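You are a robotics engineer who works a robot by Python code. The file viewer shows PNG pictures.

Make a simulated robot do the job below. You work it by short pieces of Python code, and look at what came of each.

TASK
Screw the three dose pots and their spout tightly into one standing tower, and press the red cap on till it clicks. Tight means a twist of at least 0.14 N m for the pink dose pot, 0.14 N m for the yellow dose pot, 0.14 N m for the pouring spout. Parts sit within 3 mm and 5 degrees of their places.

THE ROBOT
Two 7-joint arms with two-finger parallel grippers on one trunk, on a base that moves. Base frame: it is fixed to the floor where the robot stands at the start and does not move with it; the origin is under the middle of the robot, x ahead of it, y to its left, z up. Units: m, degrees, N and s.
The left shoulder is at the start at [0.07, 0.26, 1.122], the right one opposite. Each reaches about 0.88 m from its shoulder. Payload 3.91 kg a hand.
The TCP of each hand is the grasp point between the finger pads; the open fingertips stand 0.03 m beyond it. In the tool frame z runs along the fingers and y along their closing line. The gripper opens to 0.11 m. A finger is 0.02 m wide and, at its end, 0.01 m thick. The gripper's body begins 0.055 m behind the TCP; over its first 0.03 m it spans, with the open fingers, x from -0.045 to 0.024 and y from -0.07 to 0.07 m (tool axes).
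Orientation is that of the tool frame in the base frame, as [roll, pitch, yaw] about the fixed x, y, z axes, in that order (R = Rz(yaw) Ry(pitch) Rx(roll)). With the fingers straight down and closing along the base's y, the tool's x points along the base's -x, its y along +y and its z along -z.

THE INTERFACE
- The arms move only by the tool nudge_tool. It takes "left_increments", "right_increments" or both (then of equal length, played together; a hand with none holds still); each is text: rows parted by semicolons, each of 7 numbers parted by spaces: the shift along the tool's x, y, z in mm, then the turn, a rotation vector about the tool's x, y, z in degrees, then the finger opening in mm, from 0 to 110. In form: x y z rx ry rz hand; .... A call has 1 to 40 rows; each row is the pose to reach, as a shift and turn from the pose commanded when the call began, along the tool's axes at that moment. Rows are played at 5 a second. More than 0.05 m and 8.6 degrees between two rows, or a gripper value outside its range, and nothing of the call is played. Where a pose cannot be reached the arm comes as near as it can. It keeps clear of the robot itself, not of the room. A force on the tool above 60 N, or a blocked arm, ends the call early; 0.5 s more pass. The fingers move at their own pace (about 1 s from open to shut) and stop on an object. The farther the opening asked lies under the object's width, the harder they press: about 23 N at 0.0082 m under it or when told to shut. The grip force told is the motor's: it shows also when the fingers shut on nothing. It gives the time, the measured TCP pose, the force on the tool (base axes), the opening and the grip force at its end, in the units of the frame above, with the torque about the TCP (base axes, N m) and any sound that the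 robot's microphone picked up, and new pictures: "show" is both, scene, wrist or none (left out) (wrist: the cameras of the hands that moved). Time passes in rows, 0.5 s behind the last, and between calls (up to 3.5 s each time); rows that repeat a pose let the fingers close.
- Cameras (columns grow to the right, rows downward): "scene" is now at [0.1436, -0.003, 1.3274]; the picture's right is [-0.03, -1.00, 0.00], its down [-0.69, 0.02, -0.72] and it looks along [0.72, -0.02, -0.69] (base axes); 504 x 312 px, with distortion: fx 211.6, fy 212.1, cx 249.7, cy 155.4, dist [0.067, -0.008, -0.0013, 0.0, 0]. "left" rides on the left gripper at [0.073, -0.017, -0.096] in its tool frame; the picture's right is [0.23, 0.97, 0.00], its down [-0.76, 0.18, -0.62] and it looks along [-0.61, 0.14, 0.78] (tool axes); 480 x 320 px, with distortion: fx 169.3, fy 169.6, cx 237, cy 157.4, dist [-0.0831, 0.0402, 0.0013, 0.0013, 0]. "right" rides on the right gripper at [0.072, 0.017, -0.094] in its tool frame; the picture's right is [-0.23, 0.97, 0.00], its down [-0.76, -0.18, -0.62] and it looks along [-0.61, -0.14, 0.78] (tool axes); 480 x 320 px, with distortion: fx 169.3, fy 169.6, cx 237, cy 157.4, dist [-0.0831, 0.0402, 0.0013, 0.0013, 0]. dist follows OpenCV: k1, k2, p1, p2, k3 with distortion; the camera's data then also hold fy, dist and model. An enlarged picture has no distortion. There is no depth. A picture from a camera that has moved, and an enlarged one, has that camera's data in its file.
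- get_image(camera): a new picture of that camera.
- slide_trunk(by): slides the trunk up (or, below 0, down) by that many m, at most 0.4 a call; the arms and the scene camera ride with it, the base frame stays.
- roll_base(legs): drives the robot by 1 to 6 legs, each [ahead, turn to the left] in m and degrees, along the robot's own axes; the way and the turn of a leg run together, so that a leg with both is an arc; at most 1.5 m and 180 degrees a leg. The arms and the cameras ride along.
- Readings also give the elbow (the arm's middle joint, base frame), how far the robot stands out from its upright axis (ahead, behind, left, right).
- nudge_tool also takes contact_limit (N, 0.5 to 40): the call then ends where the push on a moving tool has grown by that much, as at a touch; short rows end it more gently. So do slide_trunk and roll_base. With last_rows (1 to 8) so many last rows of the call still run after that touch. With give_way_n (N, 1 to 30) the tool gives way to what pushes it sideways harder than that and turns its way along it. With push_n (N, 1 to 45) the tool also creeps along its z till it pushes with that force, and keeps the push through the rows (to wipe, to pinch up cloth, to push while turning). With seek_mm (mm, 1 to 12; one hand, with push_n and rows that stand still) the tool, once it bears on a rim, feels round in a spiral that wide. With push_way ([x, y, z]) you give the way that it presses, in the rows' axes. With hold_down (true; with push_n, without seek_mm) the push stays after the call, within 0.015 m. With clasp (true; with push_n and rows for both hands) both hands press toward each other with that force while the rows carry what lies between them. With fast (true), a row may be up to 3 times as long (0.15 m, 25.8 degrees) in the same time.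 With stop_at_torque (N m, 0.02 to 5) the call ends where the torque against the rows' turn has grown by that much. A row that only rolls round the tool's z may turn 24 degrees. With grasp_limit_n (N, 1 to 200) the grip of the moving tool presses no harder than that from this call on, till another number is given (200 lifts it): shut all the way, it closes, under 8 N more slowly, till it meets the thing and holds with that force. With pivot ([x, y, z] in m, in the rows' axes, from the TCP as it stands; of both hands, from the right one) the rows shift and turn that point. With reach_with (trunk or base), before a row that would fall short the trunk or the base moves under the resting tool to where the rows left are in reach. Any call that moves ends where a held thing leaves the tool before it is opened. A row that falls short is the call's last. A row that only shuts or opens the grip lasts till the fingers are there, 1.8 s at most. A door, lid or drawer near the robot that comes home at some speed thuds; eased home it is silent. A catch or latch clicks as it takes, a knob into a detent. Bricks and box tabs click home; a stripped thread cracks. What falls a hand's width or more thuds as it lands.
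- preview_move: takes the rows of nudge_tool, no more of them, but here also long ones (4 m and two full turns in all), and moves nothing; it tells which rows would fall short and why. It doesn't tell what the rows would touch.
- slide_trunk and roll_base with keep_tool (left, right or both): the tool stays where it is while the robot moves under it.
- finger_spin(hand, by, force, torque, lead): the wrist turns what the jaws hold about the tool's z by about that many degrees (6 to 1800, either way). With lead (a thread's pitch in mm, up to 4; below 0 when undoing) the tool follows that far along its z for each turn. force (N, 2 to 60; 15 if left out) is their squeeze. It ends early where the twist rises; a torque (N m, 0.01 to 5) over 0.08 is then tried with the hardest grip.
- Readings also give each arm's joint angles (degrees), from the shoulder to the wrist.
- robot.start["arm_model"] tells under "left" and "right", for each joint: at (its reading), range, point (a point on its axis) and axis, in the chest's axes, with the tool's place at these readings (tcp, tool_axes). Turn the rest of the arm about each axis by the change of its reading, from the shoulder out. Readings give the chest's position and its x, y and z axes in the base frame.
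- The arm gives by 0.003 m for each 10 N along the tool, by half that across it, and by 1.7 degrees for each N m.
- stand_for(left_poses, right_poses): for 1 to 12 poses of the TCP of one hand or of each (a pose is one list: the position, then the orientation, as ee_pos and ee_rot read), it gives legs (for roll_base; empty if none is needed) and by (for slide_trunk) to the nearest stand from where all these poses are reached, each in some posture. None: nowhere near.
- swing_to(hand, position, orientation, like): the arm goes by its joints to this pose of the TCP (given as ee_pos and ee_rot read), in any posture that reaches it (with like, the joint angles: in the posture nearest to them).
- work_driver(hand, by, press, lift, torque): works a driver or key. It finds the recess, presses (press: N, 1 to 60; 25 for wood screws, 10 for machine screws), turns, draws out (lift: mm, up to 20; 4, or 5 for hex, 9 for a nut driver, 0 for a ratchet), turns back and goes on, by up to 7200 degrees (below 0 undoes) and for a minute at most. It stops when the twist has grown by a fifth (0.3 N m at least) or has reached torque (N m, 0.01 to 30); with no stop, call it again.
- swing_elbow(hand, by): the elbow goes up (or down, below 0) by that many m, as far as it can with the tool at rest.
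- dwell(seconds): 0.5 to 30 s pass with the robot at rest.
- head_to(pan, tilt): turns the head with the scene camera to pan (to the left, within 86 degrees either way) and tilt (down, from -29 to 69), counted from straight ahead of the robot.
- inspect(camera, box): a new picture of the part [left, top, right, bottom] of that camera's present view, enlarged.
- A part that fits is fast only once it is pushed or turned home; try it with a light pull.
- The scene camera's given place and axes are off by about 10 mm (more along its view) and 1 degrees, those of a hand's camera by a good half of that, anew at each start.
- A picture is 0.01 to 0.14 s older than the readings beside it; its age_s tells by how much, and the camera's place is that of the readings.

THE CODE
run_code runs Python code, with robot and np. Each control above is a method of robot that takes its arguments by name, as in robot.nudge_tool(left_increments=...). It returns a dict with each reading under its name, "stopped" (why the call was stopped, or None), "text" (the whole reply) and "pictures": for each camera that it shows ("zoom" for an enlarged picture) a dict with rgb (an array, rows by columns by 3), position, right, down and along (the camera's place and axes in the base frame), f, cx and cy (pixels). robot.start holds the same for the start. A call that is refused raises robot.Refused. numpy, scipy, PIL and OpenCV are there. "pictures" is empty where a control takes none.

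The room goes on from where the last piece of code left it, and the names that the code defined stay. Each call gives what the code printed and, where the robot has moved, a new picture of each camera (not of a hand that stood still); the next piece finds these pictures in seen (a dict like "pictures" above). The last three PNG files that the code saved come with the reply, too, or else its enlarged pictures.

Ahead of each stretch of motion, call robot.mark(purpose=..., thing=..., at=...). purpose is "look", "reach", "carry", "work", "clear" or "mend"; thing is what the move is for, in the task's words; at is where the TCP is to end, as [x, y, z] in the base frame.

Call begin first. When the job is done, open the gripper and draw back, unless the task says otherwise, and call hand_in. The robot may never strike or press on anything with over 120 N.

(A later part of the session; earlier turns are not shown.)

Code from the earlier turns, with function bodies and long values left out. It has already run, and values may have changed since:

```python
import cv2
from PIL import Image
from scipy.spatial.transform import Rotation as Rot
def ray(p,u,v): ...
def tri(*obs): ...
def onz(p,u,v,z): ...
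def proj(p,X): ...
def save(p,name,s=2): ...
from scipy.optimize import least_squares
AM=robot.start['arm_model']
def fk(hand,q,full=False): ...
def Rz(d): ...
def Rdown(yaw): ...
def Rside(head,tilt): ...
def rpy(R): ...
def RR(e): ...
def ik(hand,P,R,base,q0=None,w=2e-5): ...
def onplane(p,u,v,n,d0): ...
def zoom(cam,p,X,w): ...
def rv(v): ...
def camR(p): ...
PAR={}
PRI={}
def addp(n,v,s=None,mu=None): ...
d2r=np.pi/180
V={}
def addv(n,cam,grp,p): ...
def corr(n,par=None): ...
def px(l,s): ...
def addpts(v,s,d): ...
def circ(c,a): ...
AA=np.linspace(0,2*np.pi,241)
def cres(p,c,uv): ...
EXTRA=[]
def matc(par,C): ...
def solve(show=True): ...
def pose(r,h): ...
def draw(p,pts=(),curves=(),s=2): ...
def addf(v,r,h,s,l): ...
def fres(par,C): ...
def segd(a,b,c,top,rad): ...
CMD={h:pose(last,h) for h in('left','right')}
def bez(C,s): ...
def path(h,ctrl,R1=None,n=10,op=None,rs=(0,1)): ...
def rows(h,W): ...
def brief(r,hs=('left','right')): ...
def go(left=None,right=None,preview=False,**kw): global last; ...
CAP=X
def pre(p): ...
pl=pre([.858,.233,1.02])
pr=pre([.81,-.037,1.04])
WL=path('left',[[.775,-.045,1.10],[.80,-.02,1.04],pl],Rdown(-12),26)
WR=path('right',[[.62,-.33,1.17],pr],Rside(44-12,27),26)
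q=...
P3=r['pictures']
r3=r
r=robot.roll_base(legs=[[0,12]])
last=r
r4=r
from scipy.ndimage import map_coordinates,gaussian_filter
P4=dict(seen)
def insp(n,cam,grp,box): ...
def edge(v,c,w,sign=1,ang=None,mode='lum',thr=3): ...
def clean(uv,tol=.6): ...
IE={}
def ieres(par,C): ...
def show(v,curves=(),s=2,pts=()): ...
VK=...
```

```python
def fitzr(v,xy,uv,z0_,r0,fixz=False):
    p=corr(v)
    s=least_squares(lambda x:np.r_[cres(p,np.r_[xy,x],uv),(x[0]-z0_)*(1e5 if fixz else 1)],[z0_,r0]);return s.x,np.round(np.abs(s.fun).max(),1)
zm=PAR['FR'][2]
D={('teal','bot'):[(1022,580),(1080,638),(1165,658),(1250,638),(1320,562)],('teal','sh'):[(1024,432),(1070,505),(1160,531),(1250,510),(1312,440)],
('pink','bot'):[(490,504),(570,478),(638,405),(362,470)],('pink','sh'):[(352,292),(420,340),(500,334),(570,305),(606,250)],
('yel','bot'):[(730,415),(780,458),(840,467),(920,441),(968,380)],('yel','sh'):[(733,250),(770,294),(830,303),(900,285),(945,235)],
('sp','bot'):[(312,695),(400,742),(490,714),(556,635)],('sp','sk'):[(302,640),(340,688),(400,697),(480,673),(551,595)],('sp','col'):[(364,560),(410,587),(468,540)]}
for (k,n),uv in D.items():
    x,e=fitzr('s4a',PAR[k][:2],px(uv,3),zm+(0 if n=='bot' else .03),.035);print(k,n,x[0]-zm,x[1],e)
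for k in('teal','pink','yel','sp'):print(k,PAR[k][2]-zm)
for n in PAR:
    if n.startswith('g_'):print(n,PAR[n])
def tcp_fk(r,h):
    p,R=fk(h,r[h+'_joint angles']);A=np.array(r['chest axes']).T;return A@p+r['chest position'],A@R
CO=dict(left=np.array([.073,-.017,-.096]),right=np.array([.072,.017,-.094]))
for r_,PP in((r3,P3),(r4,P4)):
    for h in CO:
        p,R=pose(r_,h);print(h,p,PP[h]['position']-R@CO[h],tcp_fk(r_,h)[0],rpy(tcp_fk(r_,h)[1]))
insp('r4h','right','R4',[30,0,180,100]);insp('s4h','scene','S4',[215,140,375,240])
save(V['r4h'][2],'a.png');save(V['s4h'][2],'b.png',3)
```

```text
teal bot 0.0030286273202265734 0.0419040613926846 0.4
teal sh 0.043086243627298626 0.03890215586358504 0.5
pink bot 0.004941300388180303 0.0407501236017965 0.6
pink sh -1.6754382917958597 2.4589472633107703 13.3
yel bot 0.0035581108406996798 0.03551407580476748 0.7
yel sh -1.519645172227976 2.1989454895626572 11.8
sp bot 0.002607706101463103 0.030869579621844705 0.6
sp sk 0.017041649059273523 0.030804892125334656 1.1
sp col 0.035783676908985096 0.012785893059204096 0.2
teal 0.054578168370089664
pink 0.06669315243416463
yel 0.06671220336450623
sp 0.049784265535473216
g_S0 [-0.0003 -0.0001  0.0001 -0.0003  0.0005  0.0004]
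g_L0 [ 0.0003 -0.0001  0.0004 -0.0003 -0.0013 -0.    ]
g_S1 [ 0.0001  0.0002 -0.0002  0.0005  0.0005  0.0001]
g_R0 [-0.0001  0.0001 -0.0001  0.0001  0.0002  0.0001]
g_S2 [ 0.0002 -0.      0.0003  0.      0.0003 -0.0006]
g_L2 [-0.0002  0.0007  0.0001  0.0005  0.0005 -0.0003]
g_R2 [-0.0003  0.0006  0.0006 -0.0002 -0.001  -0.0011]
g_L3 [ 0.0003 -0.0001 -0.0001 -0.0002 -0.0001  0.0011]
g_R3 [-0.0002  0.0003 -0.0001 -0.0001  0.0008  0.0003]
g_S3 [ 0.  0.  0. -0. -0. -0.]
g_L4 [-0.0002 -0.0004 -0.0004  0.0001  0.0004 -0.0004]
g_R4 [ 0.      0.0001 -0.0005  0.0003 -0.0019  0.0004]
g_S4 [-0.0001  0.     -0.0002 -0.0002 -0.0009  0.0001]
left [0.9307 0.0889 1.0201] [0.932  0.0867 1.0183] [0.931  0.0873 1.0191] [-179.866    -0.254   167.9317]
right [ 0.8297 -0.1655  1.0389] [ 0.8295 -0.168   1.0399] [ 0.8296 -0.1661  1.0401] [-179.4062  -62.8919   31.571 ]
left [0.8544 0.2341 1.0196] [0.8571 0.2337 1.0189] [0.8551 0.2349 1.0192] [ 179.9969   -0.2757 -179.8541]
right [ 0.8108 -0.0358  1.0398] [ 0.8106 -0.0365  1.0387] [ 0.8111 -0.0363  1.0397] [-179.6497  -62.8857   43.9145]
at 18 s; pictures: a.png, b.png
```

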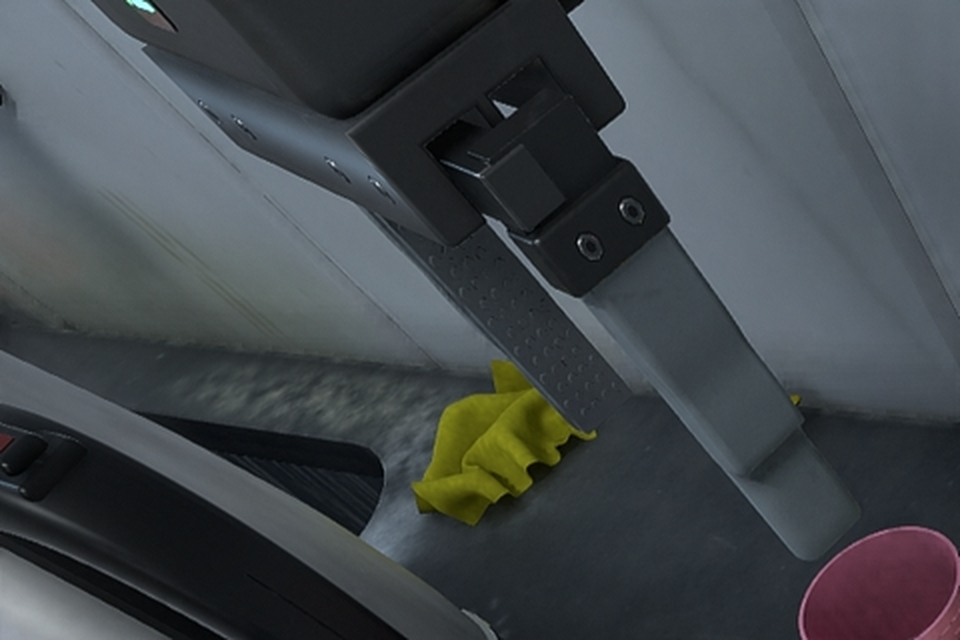

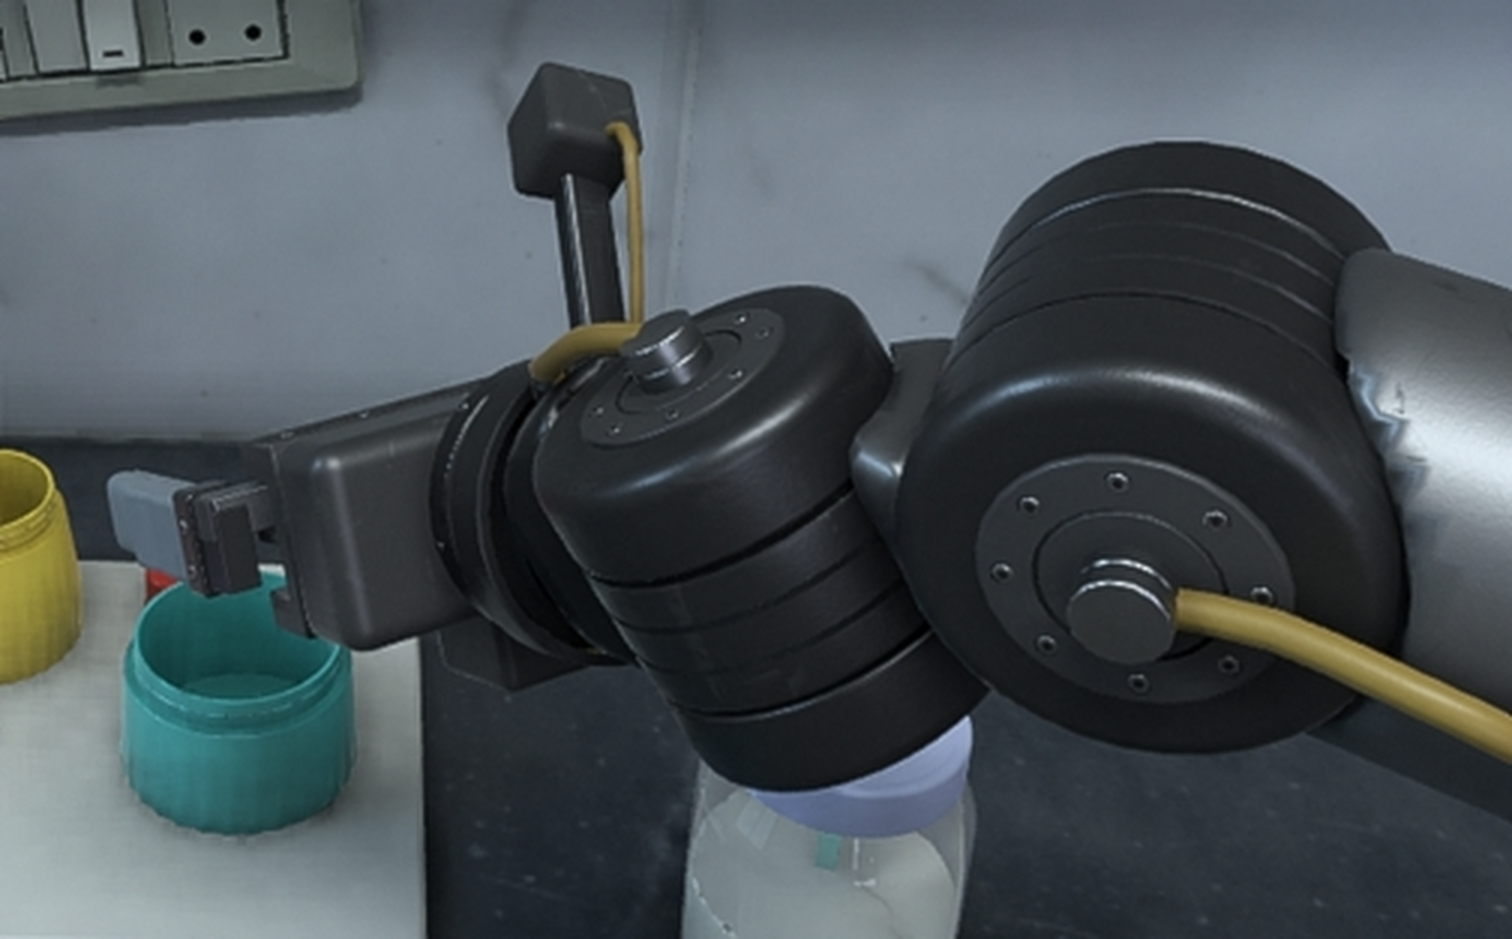

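```python
def est(r,h,pic=None):
    p,R=pose(r,h);pf,Rf=tcp_fk(r,h);Rm=Rot.from_matrix([R,Rf]).mean().as_matrix()
    return (0.6*pf+0.4*p if pic is None else .5*pf+.28*p+.22*(pic['position']-Rm@CO[h])),Rm
for h in CMD: CMD[h]=est(r4,h,P4[h]);print(h,CMD[h][0],rpy(CMD[h][1]))
p,R=CMD['right'];c=corr('s4h')
for uv in[(440,668),(515,692),(440,640)]: print('bulge',R.T@(onplane(c,*px(uv,3),R[:,0],(p-.045*R[:,0])@R[:,0])-p))
for uv in[(545,62),(508,125),(516,192),(632,78)]: print('cam',R.T@(onplane(c,*px(uv,3),R[:,1],(p+.008*R[:,1])@R[:,1])-p))
def axes(hand,q,base):
    m=AM[hand];R=Rz(base[2]);out=[]
    for i in range(7):
        a=np.array(m['axis'][i]);a/=np.linalg.norm(a);out.append(R@a);R=R@rv(a*np.radians(q[i]-m['at'][i]))
    return np.array(out)
BASE=(.2033,-.1937,-9.1,1.1216)
q,e,pts=ik('right',p,R,BASE,r4['right_joint angles']);ax=axes('right',q,BASE)
def cyl(c,a,rad,l0,l1):
    u=np.cross(a,[.3,.2,1]);u/=np.linalg.norm(u);v=np.cross(a,u);an=AA[::4,None]
    return np.concatenate([c+a*l+rad*(np.cos(an)*u+np.sin(an)*v) for l in np.linspace(l0,l1,3)])
Image.fromarray(draw(c,curves=[cyl(pts[4],ax[4],.046,-.05,.05),cyl(pts[5],ax[5],.04,-.05,.05)],s=3)).save('a.png')
zm=.8575;T=np.r_[PAR['teal'][:2],zm]
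X,e=tri((corr('S2'),765/3,629/3),(corr('r2'),634/3,858/3),(corr('zb'),553/2,85/2));JAR=X;print(JAR)
for hd in(43,45,47):
    Rg=Rside(hd,17);pg=T+[0,0,.024]-.018*Rg[:,2]
    q,e,pts=ik('right',pg,Rg,BASE,r4['right_joint angles']);ax=axes('right',q,BASE)
    X=np.concatenate([cyl(pts[4],ax[4],.046,-.05,.05),cyl(pts[4],ax[4],.01,-.07,.07),cyl(pts[5],ax[5],.04,-.05,.05)])
    print(hd,np.round(q),e,pts[3],'minz',X[:,2].min(),[np.hypot(np.maximum(np.linalg.norm(X[:,:2]-cc[:2],axis=1)-ra,0),np.maximum(X[:,2]-t,0)).min() for cc,t,ra in((JAR,.96,.04),(PAR['nip'],.985,.028))])
Rg=Rside(45,17);pg=T+[0,0,.024]-.018*Rg[:,2]
pp=np.r_[PAR['pink'][:2],zm+.048]
WL=path('left',[pp+[0,0,.08],pp],Rdown(0),14,98)
WR=path('right',[pg+[-.008,-.008,.10],pg],Rg,14)
go(WL,WR,preview=True)
```

```text
left [0.8553 0.2344 1.0193] [ 179.9984   -0.2879 -179.9271]
right [ 0.8109 -0.0362  1.0395] [-179.5749  -62.8929   43.8573]
bulge [-0.045  -0.0154 -0.0549]
bulge [-0.045  -0.0143 -0.0919]
bulge [-0.045  -0.0029 -0.031 ]
cam [ 0.0991  0.008  -0.1238]
cam [ 0.0866  0.008  -0.1016]
cam [ 0.0706  0.008  -0.0991]
cam [ 0.0918  0.008  -0.1575]
[ 0.8465 -0.1732  0.9591]
43 [  77.  -20. -107.   53.   -0.  -22.  -86.] 1.3242667622313108e-05 [ 0.5869 -0.3615  1.0354] minz 0.8825697594168347 [np.float64(0.03532743699283066), np.float64(0.02659932095709845)]
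45 [  77.  -19. -106.   52.   -0.  -19.  -87.] 1.3450597450441725e-05 [ 0.5873 -0.3646  1.0335] minz 0.8826994914700148 [np.float64(0.033016525640787), np.float64(0.032206758970437996)]
47 [  76.  -19. -105.   52.   -0.  -16.  -89.] 1.3764380867960186e-05 [ 0.5875 -0.3671  1.0316] minz 0.882771027000924 [np.float64(0.02791761017168699), np.float64(0.03771433573652917)]
every row is in reach
at 18 s; pictures: scene, a.png
```

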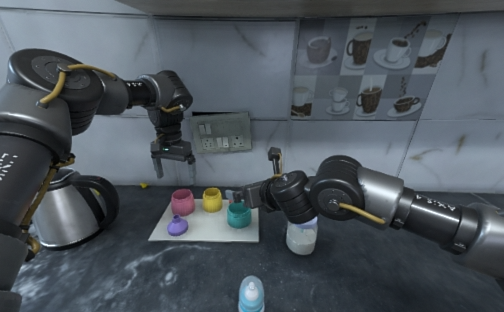

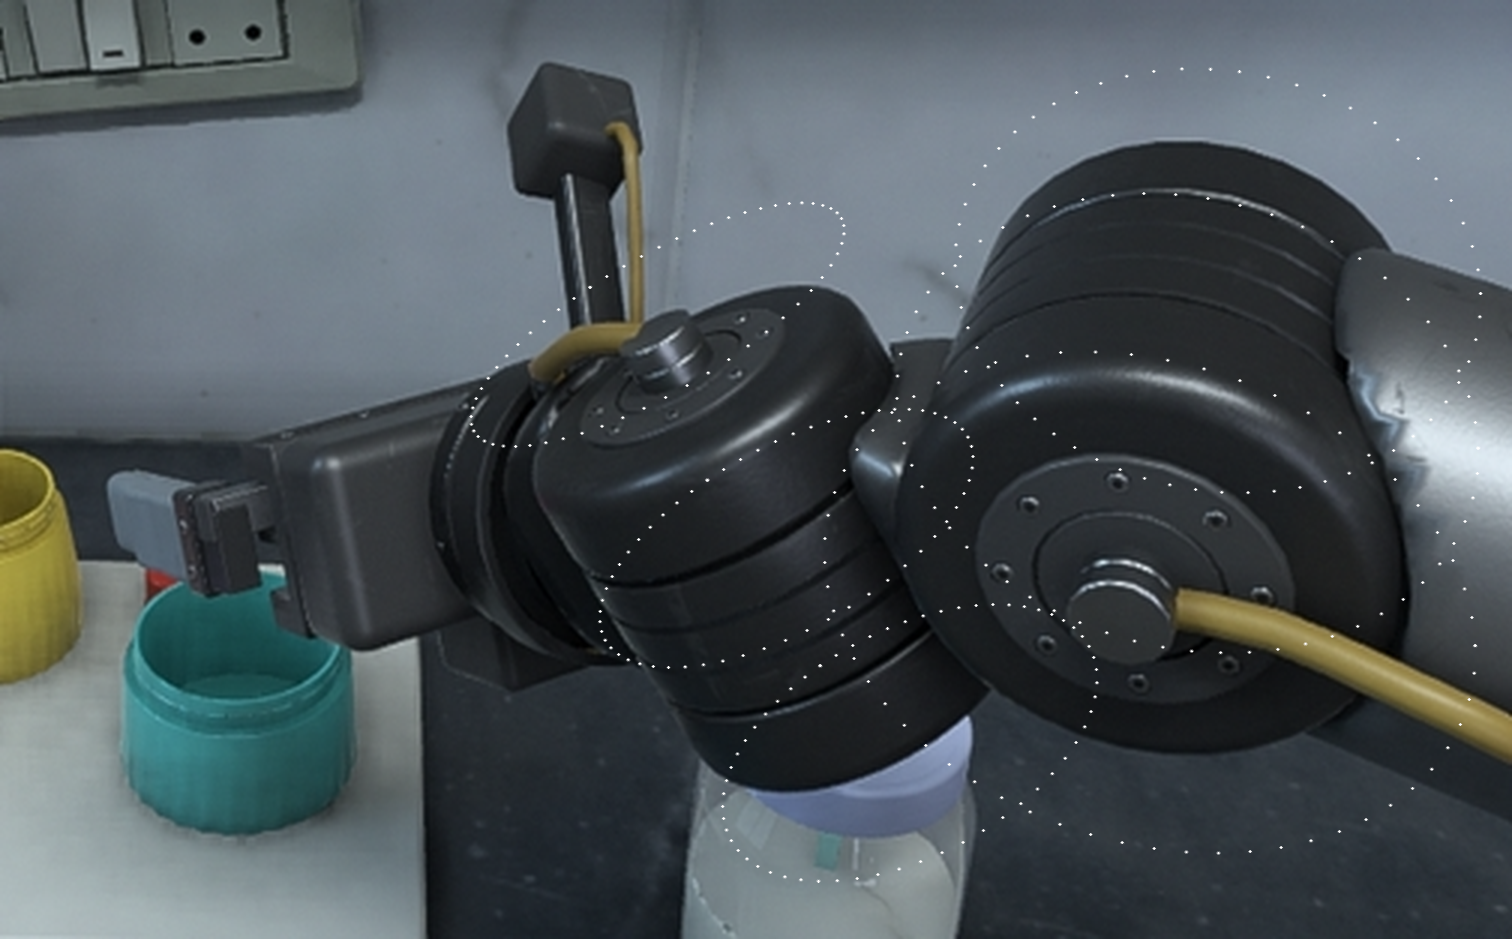

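```python
def mark(pu,th,p): robot.mark(purpose=pu,thing=th,at=[round(float(a),4) for a in p])
Rg=Rside(45,18);pg=T+[0,0,.025]-.018*Rg[:,2]
WL=path('left',[pp+[0,0,.08],pp],Rdown(0),14,98)
WR=path('right',[pg+[-.008,-.008,.10],pg],Rg,14)
mark('reach','pink dose pot',pp)
r5=go(WL,WR,show='both');P5=r5['pictures']
for h in CMD: e=est(r5,h,P5[h]);print(h,e[0]-CMD[h][0],np.degrees(Rot.from_matrix(e[1]@CMD[h][1].T).as_rotvec()))
insp('l5','left','L5',[135,90,345,230]);insp('r5','right','R5',[135,70,345,210]);insp('s5','scene','S5',[150,170,310,270])
Image.fromarray(np.hstack([show('l5',[circ(PAR['pink']-[0,0,0,.0012],AA[::4])]),show('r5',[circ(PAR['teal']-[0,0,0,.0012],AA[::4])])])).save('a.png');save(V['s5'][2],'b.png',3)
```

```text
t 21.6 stopped stopped in row 14 (left hand): the force on the tool passed its limit at 64 N (the readings are from after the stop); the commanded pose is now the measured one chest [0.2063, -0.1896, 1.12]
left [0.8771, 0.2336, 0.9358] [-172.8, 0.6, -179.9] F [0.9, 0.3, -0.9] M [-0.05, 0.01, 0.0] w 0.098 0.1 q [114.6, 42.0, -134.7, 55.8, -73.5, 36.6, 111.0] el [0.6241, 0.2426, 1.2211] cmd [0.8771 0.2336 0.9358]
right [0.8716, 0.0207, 0.8978] [-179.9, -71.1, 44.8] F [0.2, 1.5, 0.1] M [0.02, -0.02, -0.01] w 0.11 0.0 q [78.0, -18.0, -102.1, 55.0, -4.9, -20.3, -88.0] el [0.5913, -0.3692, 1.0419] cmd [0.8716 0.0207 0.8978]
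  | left joints allow a turn about the tool's z of: [290.0, -60.0]
  | right joints allow a turn about the tool's z of: [90.0, -110.0]
  | stops so far: 2, the hardest at 64 N
  | stopped in row 14 (left hand): the force on the tool passed its limit at 64 N (the readings are from after the stop); the commanded pose is now the measured one
left [0.0006 0.0006 0.0002] [ 0.0172  0.0133 -0.0561]
right [-0.     -0.0007 -0.0004] [-0.0123  0.0034 -0.0262]
at 22 s; hardest force stop 64 N; pictures: scene, right, left, a.png, b.png
```

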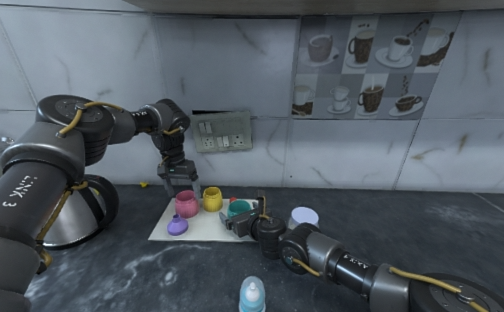

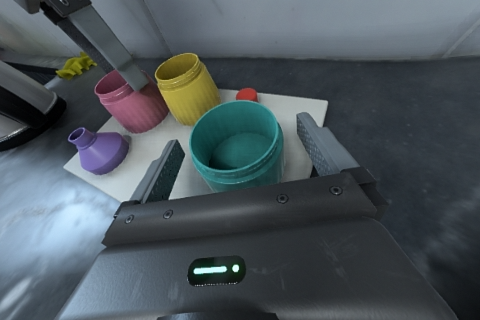

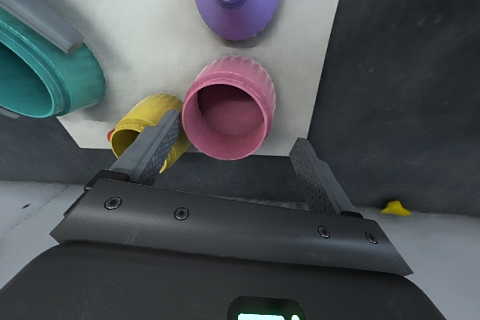

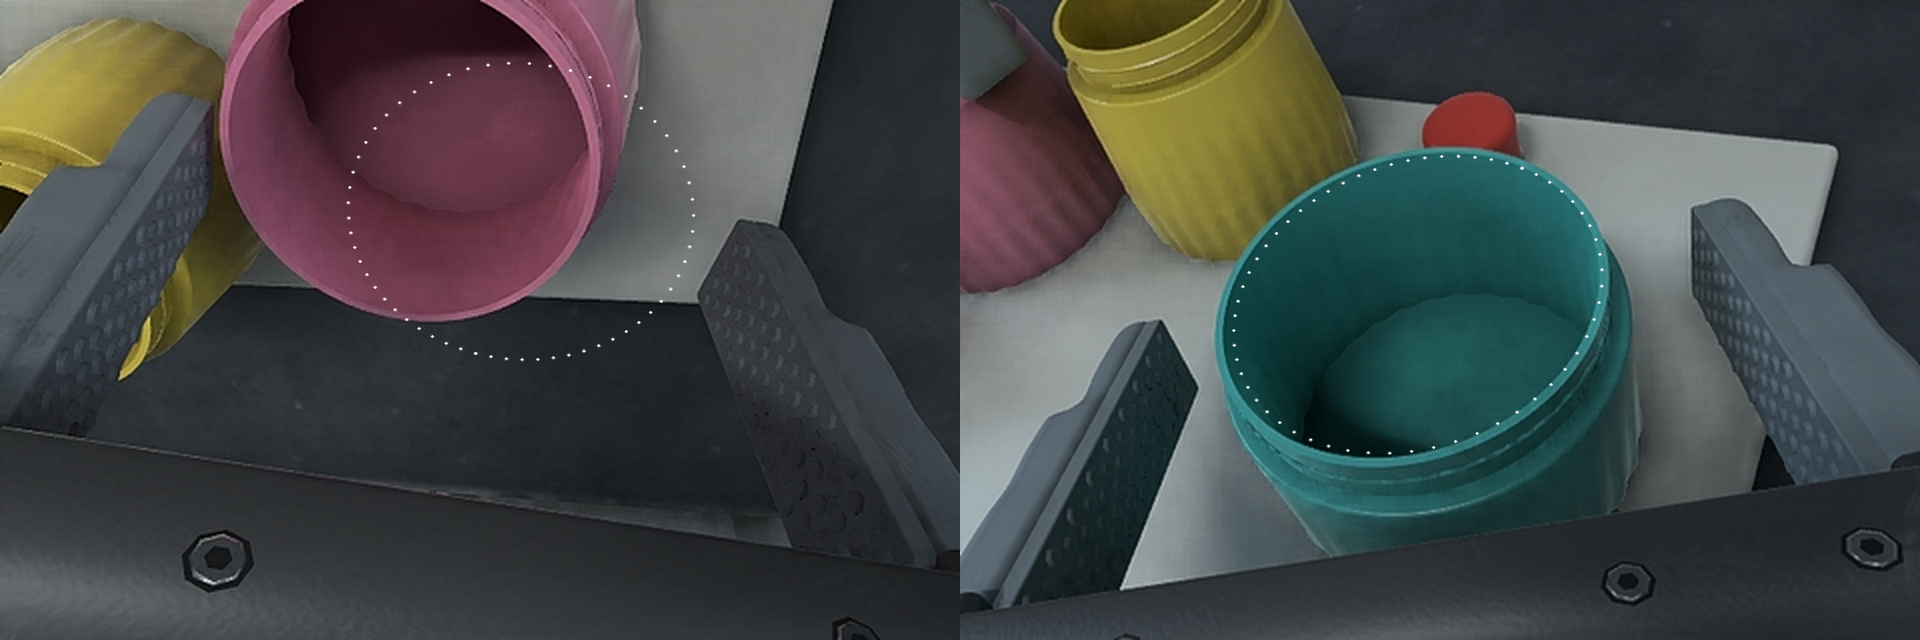

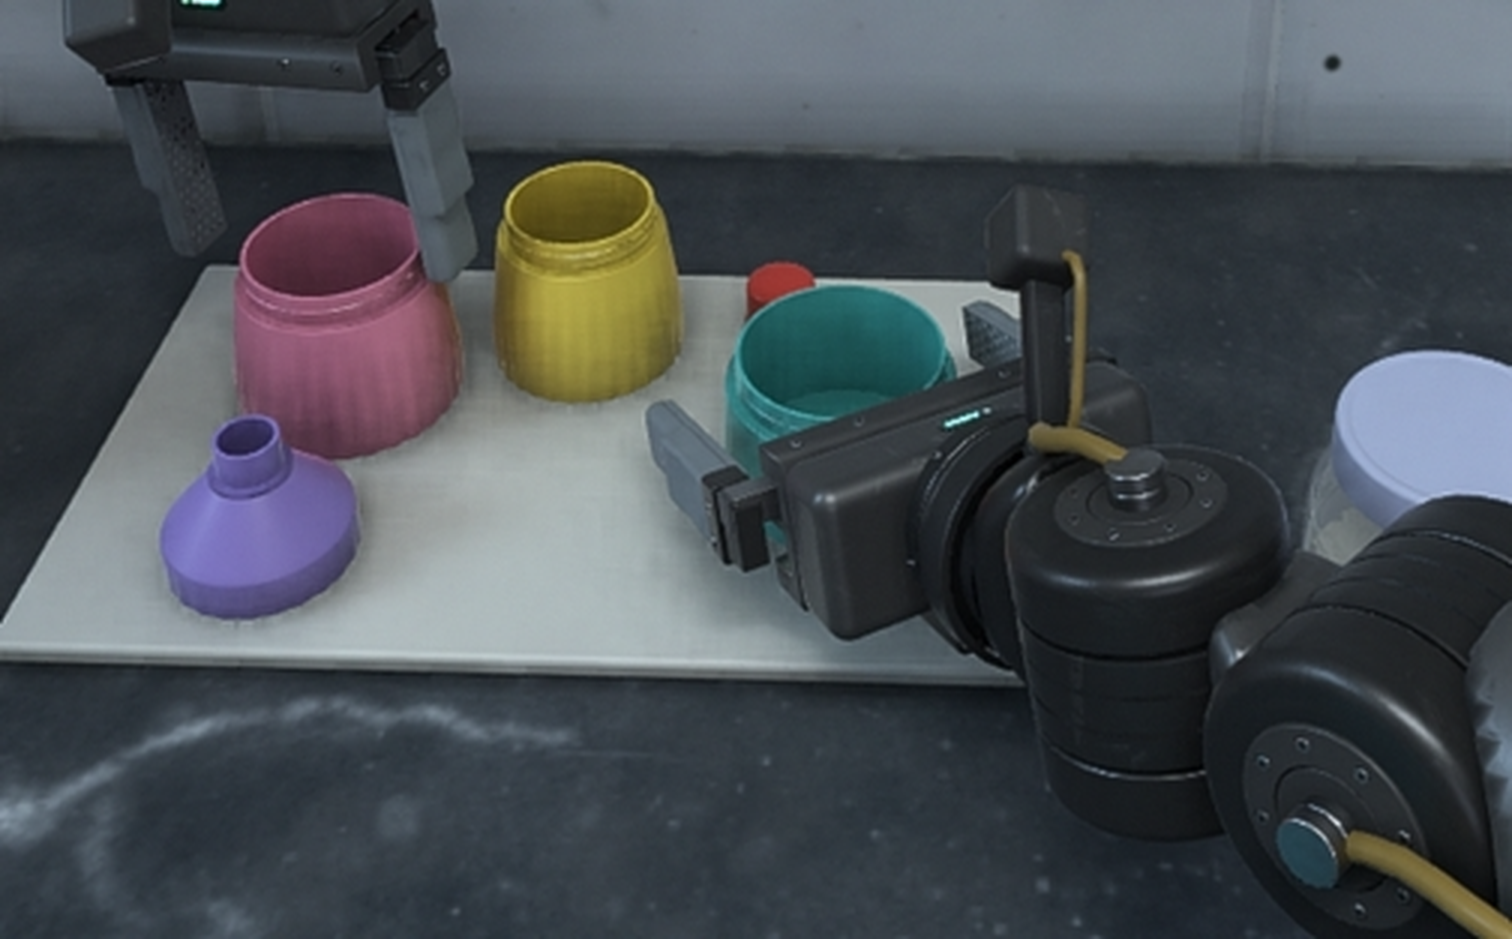

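```python
print(r5['text'])
addv('L5','left','L5',P5['left']);addv('R5','right','R5',P5['right'])
print(P5['left']['position'],V['l5'][2]['position'],seen['left']['position'],P5['left']['along'],V['l5'][2]['along'])
def model(): return [circ(PAR[k]-[0,0,0,.0012],AA[::4]) for k in('pink','yel','teal','sp')]
MC=lambda:[np.array([PAR[k] for k in('FL','FR','BL','BR')])]
def tips(r,h):
    p,R=est(r,h);w=r[h+'_gripper_width']/2;return np.array([[sx*.01,sy*ww,.03] for sx in(-1,1) for sy in(-1,1) for ww in(w,w+.01)])@R.T+p
tp=[tips(r5,'left'),tips(r5,'right')]
Image.fromarray(show('s5',model(),3,MC()+tp)).save('a.png')
Image.fromarray(show('L5',model(),3,MC()+tp)).save('b.png')
insp('r5b','right','R5',[55,35,265,175])
Image.fromarray(show('r5b',model(),3,MC()+tp)).save('c.png')
```

```text
t: 21.6
left_ee_pos: [0.8771, 0.2336, 0.9358]
left_ee_rot: [-172.8, 0.6, -179.9]
left_wrist_force: [0.9, 0.3, -0.9]
left_ft_torque: [-0.05, 0.01, 0.0]
left_gripper_width: 0.098
left_grasp_force: 0.1
left_joint angles: [114.6, 42.0, -134.7, 55.8, -73.5, 36.6, 111.0]
left_elbow: [0.6241, 0.2426, 1.2211]
right_ee_pos: [0.8716, 0.0207, 0.8978]
right_ee_rot: [-179.9, -71.1, 44.8]
right_wrist_force: [0.2, 1.5, 0.1]
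right_ft_torque: [0.02, -0.02, -0.01]
right_gripper_width: 0.11
right_grasp_force: 0.0
right_joint angles: [78.0, -18.0, -102.1, 55.0, -4.9, -20.3, -88.0]
right_elbow: [0.5913, -0.3692, 1.0419]
left joints allow a turn about the tool's z of: [290.0, -60.0]
right joints allow a turn about the tool's z of: [90.0, -110.0]
trunk travel left (down, up): [-0.633, 0.307]
robot x, y, heading: [0.2013, -0.1919, -9.0]
stands out: [0.699, 0.284, 0.6, 0.328]
chest position: [0.2063, -0.1896, 1.12]
chest axes: [[0.9878, -0.1554, -0.0025], [0.1554, 0.9878, -0.0034], [0.003, 0.003, 1.0]]
head pan, tilt: [27.1, 24.0]
stops so far: 2, the hardest at 64 N
stopped in row 14 (left hand): the force on the tool passed its limit at 64 N (the readings are from after the stop); the commanded pose is now the measured one
[0.8047 0.2285 1.0324] [0.8046 0.2255 1.0338] [0.8046 0.2255 1.0338] [ 0.6148  0.0436 -0.7875] [ 0.6183  0.0535 -0.7841]
at 22 s; pictures: a.png, b.png, c.png
```

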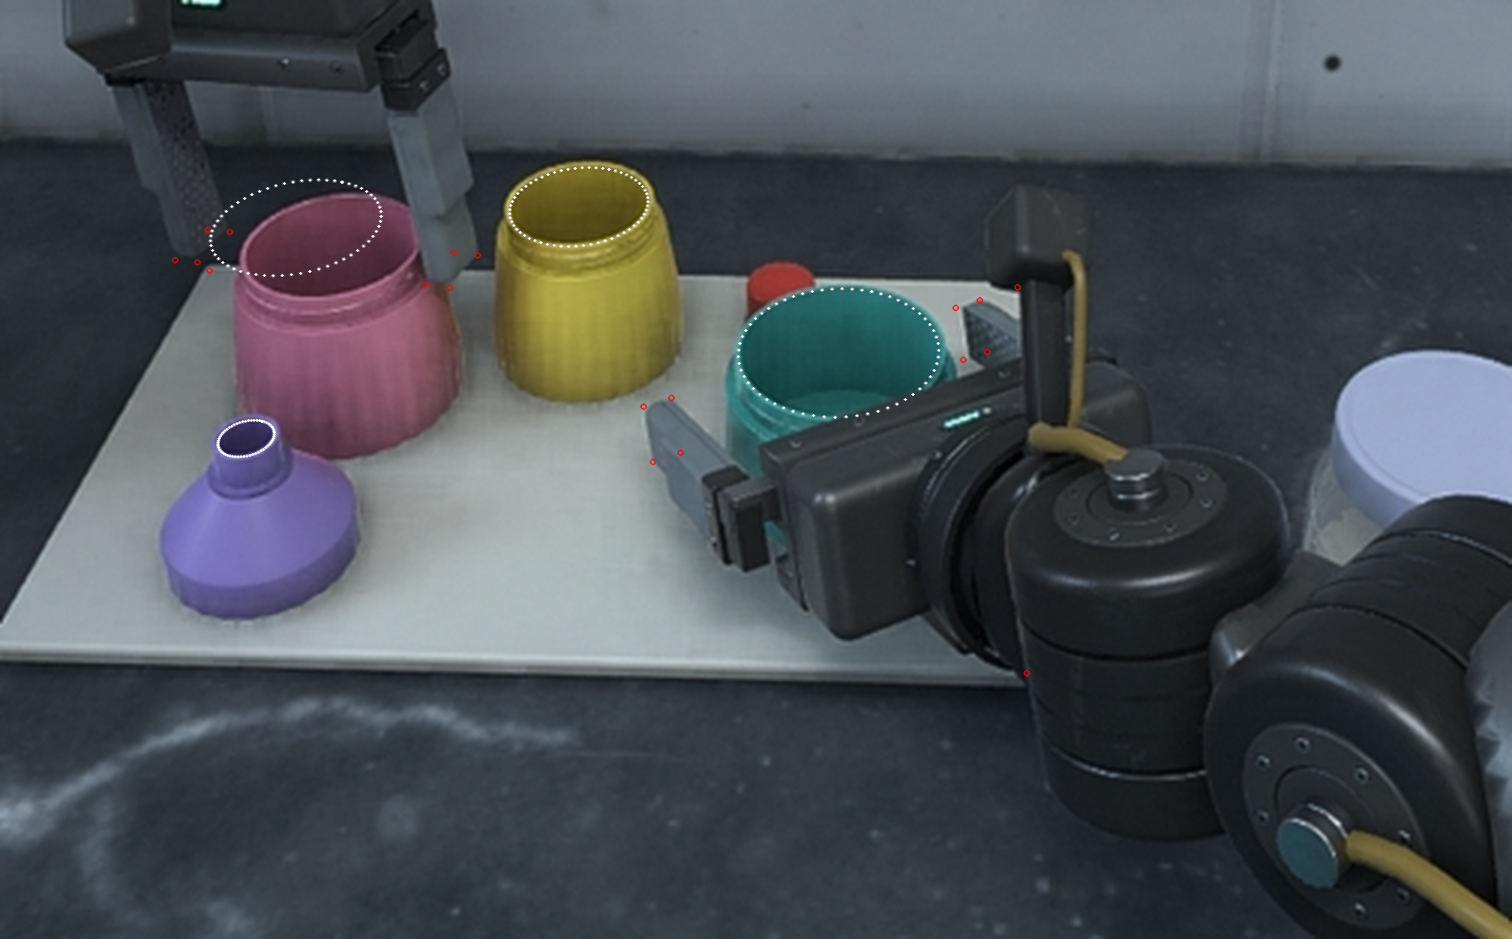

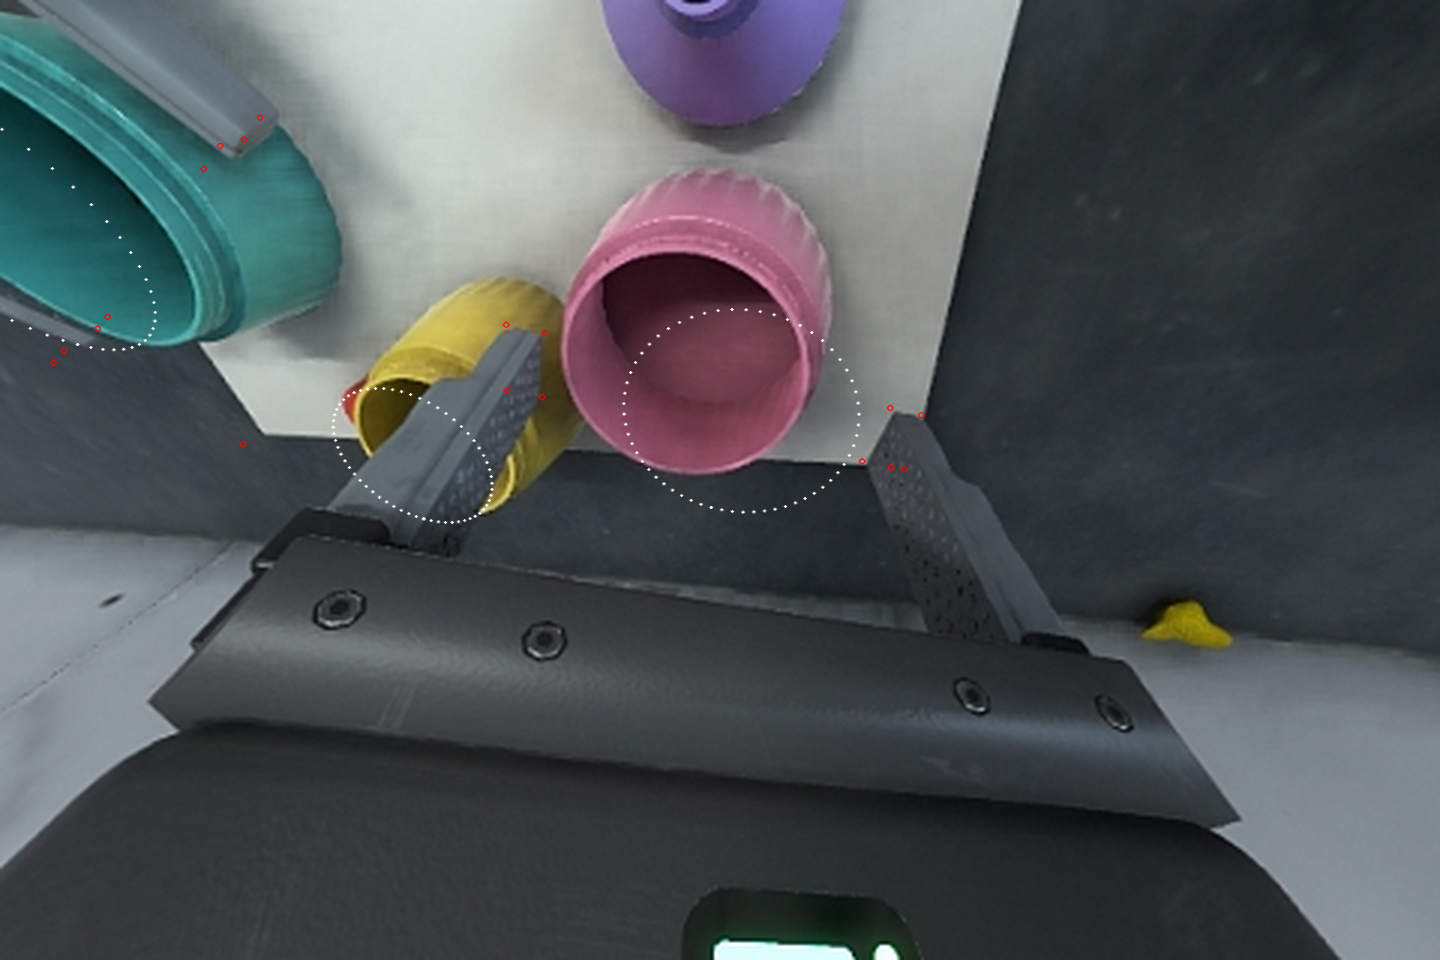

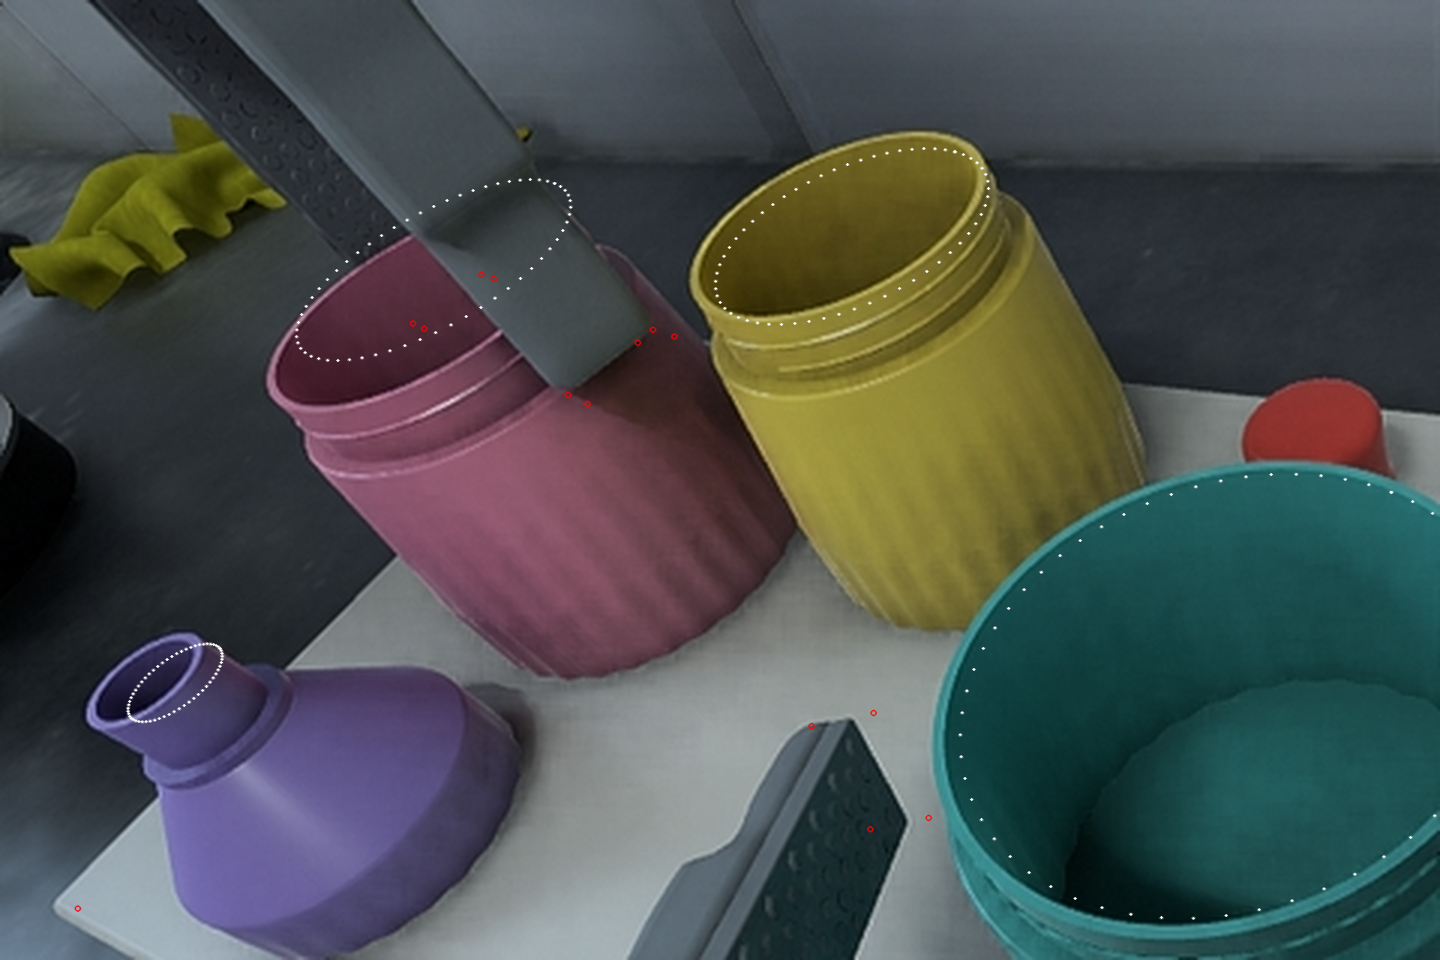

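```python
r=robot.get_image(camera='left');print(r['text']);print(r['pictures']['left']['position'])
r6=robot.dwell(seconds=0.5);brief(r6);print(r6['chest axes'])
qa=np.array(r6['left_joint angles'])
def FK(h,q):
    p,R=fk(h,q);return Rz(BASE[2])@p+[BASE[0],BASE[1],BASE[3]],Rz(BASE[2])@R
for q3 in(qa[2],-140,-146):
    q=qa.copy();q[2]=q3;p,R=FK('left',q);print(q3,p,rpy(R))
for z in(.98,.95,.936,.9055):
    for q0 in(r4['left_joint angles'],qa):
        q,e,pts=ik('left',[.8731,.237,z],Rdown(0),BASE,q0);print(z,np.round(q,1),round(e,4),pts[3])
print(rows.__name__, [ (np.round(w[0],4),np.round(rpy(w[1]),1)) for w in WL[::3]])
```

```text
taken
[0.8046 0.2255 1.0338]
t 22.2 stopped None chest [0.2038, -0.1915, 1.1211]
left [0.8763, 0.2324, 0.9403] [-174.5, 1.0, 180.0] F [-0.7, 1.0, 0.2] M [-0.04, 0.01, 0.04] w 0.098 0.0 q [114.8, 41.6, -134.9, 56.2, -73.6, 35.3, 111.6] el [0.6261, 0.241, 1.2283] cmd [0.8771 0.2336 0.9358]
right [0.8697, 0.0185, 0.9012] [-179.9, -71.1, 44.9] F [-0.6, -0.4, 0.2] M [-0.02, 0.0, -0.02] w 0.11 0.0 q [78.1, -18.2, -101.9, 54.9, -5.3, -20.2, -87.9] el [0.5896, -0.3664, 1.041] cmd [0.8716 0.0207 0.8978]
  | left_mean force: [-0.27, -0.17, 0.38]
  | right_mean force: [0.13, 0.09, -0.21]
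  | stops so far: 2, the hardest at 64 N
[[0.9879, -0.1553, -0.0006], [0.1553, 0.9879, -0.0007], [0.0007, 0.0006, 1.0]]
-134.9 [0.8778 0.2299 0.9416] [-174.5056    0.9653  179.8824]
-140 [0.8633 0.2584 0.9277] [-178.4926   -1.7833 -178.4878]
-146 [0.8444 0.2924 0.9148] [ 176.7045   -4.8604 -176.325 ]
0.98 [ 121.6   37.1 -145.9   58.1  -72.8   39.3  113.7] 0.0 [0.6232 0.2196 1.2632]
0.98 [ 119.1   38.2 -138.8   55.   -78.9   35.2  109.5] 0.0 [0.6264 0.2228 1.252 ]
0.95 [ 119.1   38.7 -144.8   60.4  -69.5   36.6  116.6] 0.0 [0.6252 0.2274 1.2488]
0.95 [ 116.4   40.  -137.    57.3  -76.    32.3  112.1] 0.0 [0.6277 0.2315 1.2362]
0.936 [ 117.8   39.3 -144.1   61.1  -68.3   35.4  117.5] 0.0 [0.6265 0.2303 1.2412]
0.936 [ 115.    40.6 -136.3   58.1  -74.7   31.2  113.2] 0.0 [0.6286 0.2346 1.2286]
0.9055 [ 114.6   40.3 -142.9   62.   -65.5   33.   119.3] 0.0 [0.6299 0.2349 1.2243]
0.9055 [ 111.8   41.7 -135.1   59.3  -71.7   29.1  115. ] 0.0 [0.6311 0.2394 1.2117]
rows [(array([0.8568, 0.2346, 1.0163]), array([ 180. ,   -0.3, -179.9])), (array([0.8643, 0.2357, 0.9954]), array([ 180. ,   -0.2, -179.9])), (array([0.8701, 0.2366, 0.9635]), array([ 180. ,   -0.1, -180. ])), (array([0.8726, 0.2369, 0.9311]), array([ 180. ,   -0.1, -180. ])), (array([0.8731, 0.237 , 0.9088]), array([ 180.,   -0., -180.]))]
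at 22 s; pictures: scene
```

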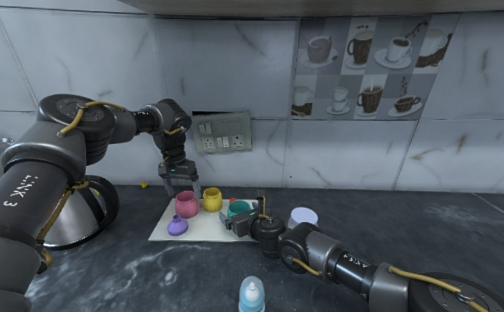

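```python
r6=robot.dwell(seconds=0.5);brief(r6);print(r6['chest axes']);last=r6
insp('l6','left','L6',[140,45,320,165]);insp('r6','right','R6',[135,45,345,185]);insp('s6','scene','S6',[150,175,275,252])
for h in CMD: CMD[h]=est(r6,h,V[h[0]+'6'][2]);print(h,CMD[h][0],rpy(CMD[h][1]))
X=onz(corr('s5'),*px((334,247),3),PAR['pink'][2]);print(X)
c=np.r_[X[:2],PAR['pink'][2:]]
def fitxy(v,c,w=10,fz=True):
    c=np.array(c,float);p=corr(v) if isinstance(v,str) else v
    for ww in(w,w/2):
        uv=clean(edge(p,c-[0,0,0,.0012],ww))
        s=least_squares(lambda x:np.r_[cres(p,np.r_[x,c[3]-PAR['wall'][0]],uv),(x[2]-c[2])*(1e6 if fz else 1)],c[:3]);c[:3]=s.x
    return c,uv,np.std(s.fun)
for v in('s6','l6'):
    c2,uv,e=fitxy(v,c,10 if v=='s6' else 16);print(v,c2,len(uv),e)
Image.fromarray(show('l6',[circ(c2-[0,0,0,.0012],AA[::4])],2,[tips(r6,'left')])).save('a.png')
Image.fromarray(show('r6',model(),2,[tips(r6,'right')])).save('b.png')
```

```text
t 22.7 stopped None chest [0.2035, -0.1916, 1.1211]
left [0.8764, 0.2319, 0.9399] [-174.6, 1.0, 180.0] F [-0.2, -0.2, 1.2] M [0.03, -0.01, -0.01] w 0.098 0.1 q [114.8, 41.6, -134.8, 56.5, -73.5, 35.1, 111.7] el [0.6247, 0.2429, 1.2276] cmd [0.8771 0.2336 0.9358]
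right [0.8694, 0.0183, 0.9013] [-179.9, -71.1, 44.8] F [0.1, 0.5, -0.3] M [-0.02, -0.01, -0.02] w 0.11 0.0 q [78.1, -18.2, -102.0, 54.9, -5.3, -20.2, -87.9] el [0.5896, -0.3664, 1.041] cmd [0.8716 0.0207 0.8978]
  | left_mean force: [0.08, 0.11, -0.52]
  | right_mean force: [-0.29, -0.26, 0.1]
  | stops so far: 2, the hardest at 64 N
[[0.9878, -0.1554, -0.0004], [0.1554, 0.9878, -0.0005], [0.0005, 0.0005, 1.0]]
left [0.877  0.232  0.9398] [-174.5714    0.9877  179.9085]
right [0.8688 0.0192 0.9008] [-179.9322  -71.0764   44.8909]
[0.866  0.2167 0.922 ]
s6 [0.8652 0.217  0.922  0.031 ] 49 0.17285037651474702
l6 [0.8664 0.2174 0.922  0.031 ] 57 0.11844358371569928
at 23 s; pictures: scene, a.png, b.png
```

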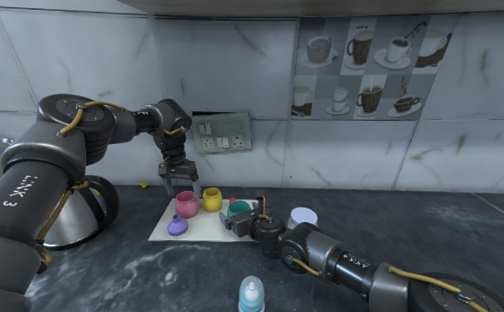

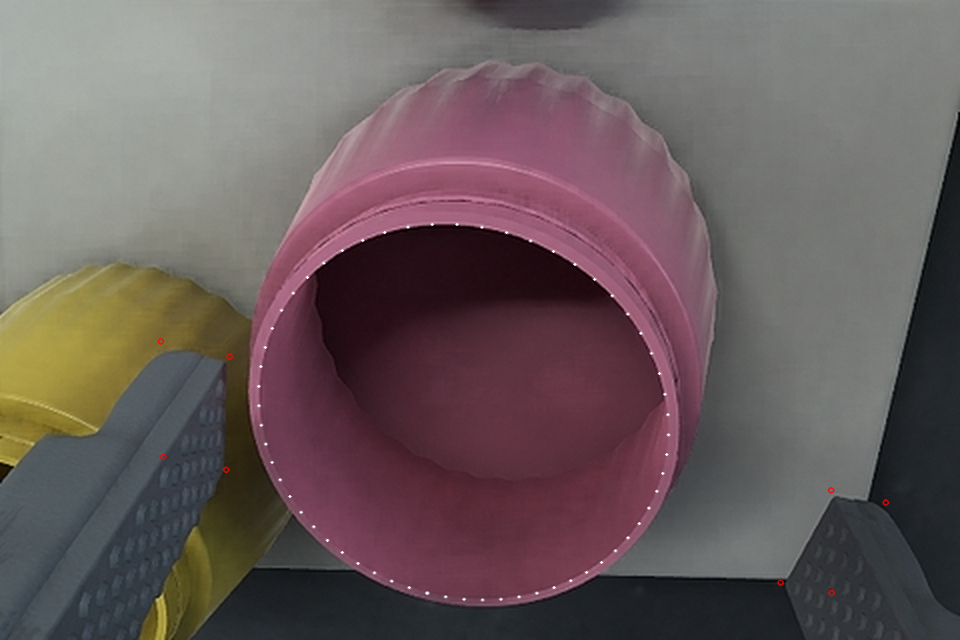

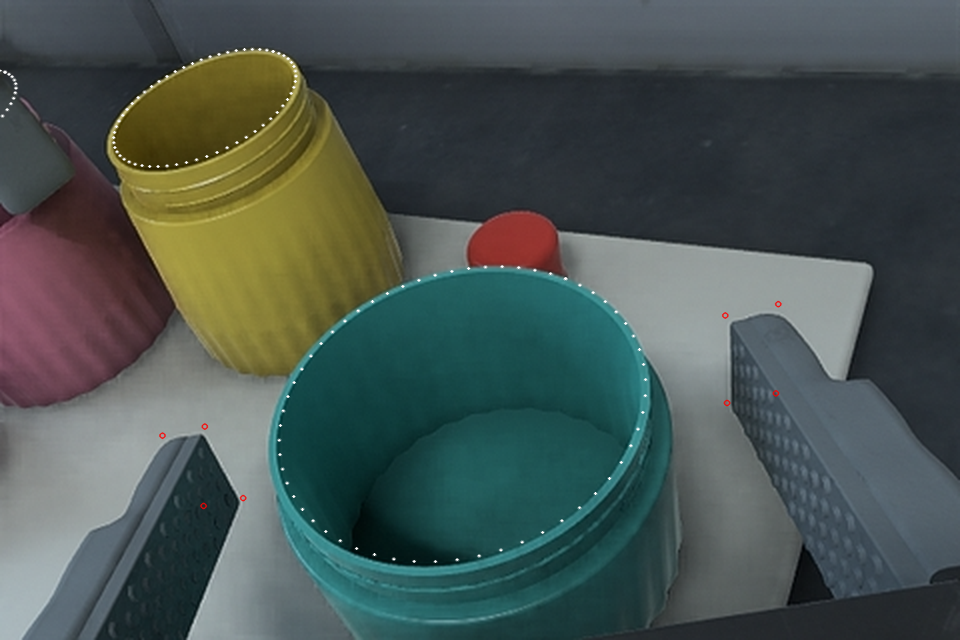

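```python
PINK=np.r_[.866,.2173,PAR['pink'][2:]]
pp=np.r_[PINK[:2],zm+.048]
WL=path('left',[np.r_[pp[:2],.942],np.r_[pp[:2],.94],pp],Rdown(-5),10,98,rs=(0,.55))
WR=path('right',[pg],Rg,10)
mark('mend','pink dose pot',pp)
r7=go(WL,WR,contact_limit=6)
insp('l7','left','L7',[135,90,345,230]);insp('r7','right','R7',[135,50,345,190]);insp('s7','scene','S7',[150,175,275,252])
def err(r,n):
    for h in CMD:
        e=est(r,h,V[h[0]+n][2] if h[0]+n in V else None);print(h,'est',e[0],'-cmd',e[0]-CMD[h][0],np.degrees(Rot.from_matrix(e[1]@CMD[h][1].T).as_rotvec()))
err(r7,'7');print(r7['chest axes'])
Image.fromarray(np.hstack([show('l7',[circ(PINK-[0,0,0,.0012],AA[::4])],2,[tips(r7,'left')]),show('r7',model(),2,[tips(r7,'right')])])).save('a.png');save(V['s7'][2],'b.png',3)
```

```text
t 25.4 stopped None chest [0.2033, -0.1919, 1.1212]
left [0.8656, 0.2172, 0.906] [-179.8, 0.2, 175.0] F [0.2, 0.3, 0.9] M [0.03, 0.01, -0.02] w 0.098 0.0 q [112.7, 42.5, -132.7, 65.1, -71.9, 26.2, 114.7] el [0.6248, 0.2444, 1.2146] cmd [0.866  0.2173 0.9055]
right [0.8705, 0.0173, 0.89] [-179.8, -72.2, 45.0] F [-0.2, -0.1, 0.7] M [-0.01, 0.03, 0.02] w 0.11 0.1 q [76.4, -18.4, -103.3, 53.3, -2.3, -19.3, -89.2] el [0.5887, -0.3664, 1.0345] cmd [0.8703 0.0183 0.8881]
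  | left joints allow a turn about the tool's z of: [290.0, -60.0]
  | right joints allow a turn about the tool's z of: [90.0, -110.0]
  | stops so far: 2, the hardest at 64 N
left est [0.8657 0.2175 0.906 ] -cmd [-0.0003  0.0002  0.0005] [-0.2049 -0.2054  0.0712]
right est [0.8705 0.0179 0.8893] -cmd [ 0.0002 -0.0004  0.0012] [ 0.1534 -0.1119  0.0661]
[[0.9878, -0.1555, -0.0002], [0.1555, 0.9878, -0.0003], [0.0003, 0.0003, 1.0]]
at 25 s; pictures: scene, right, left, a.png, b.png
```

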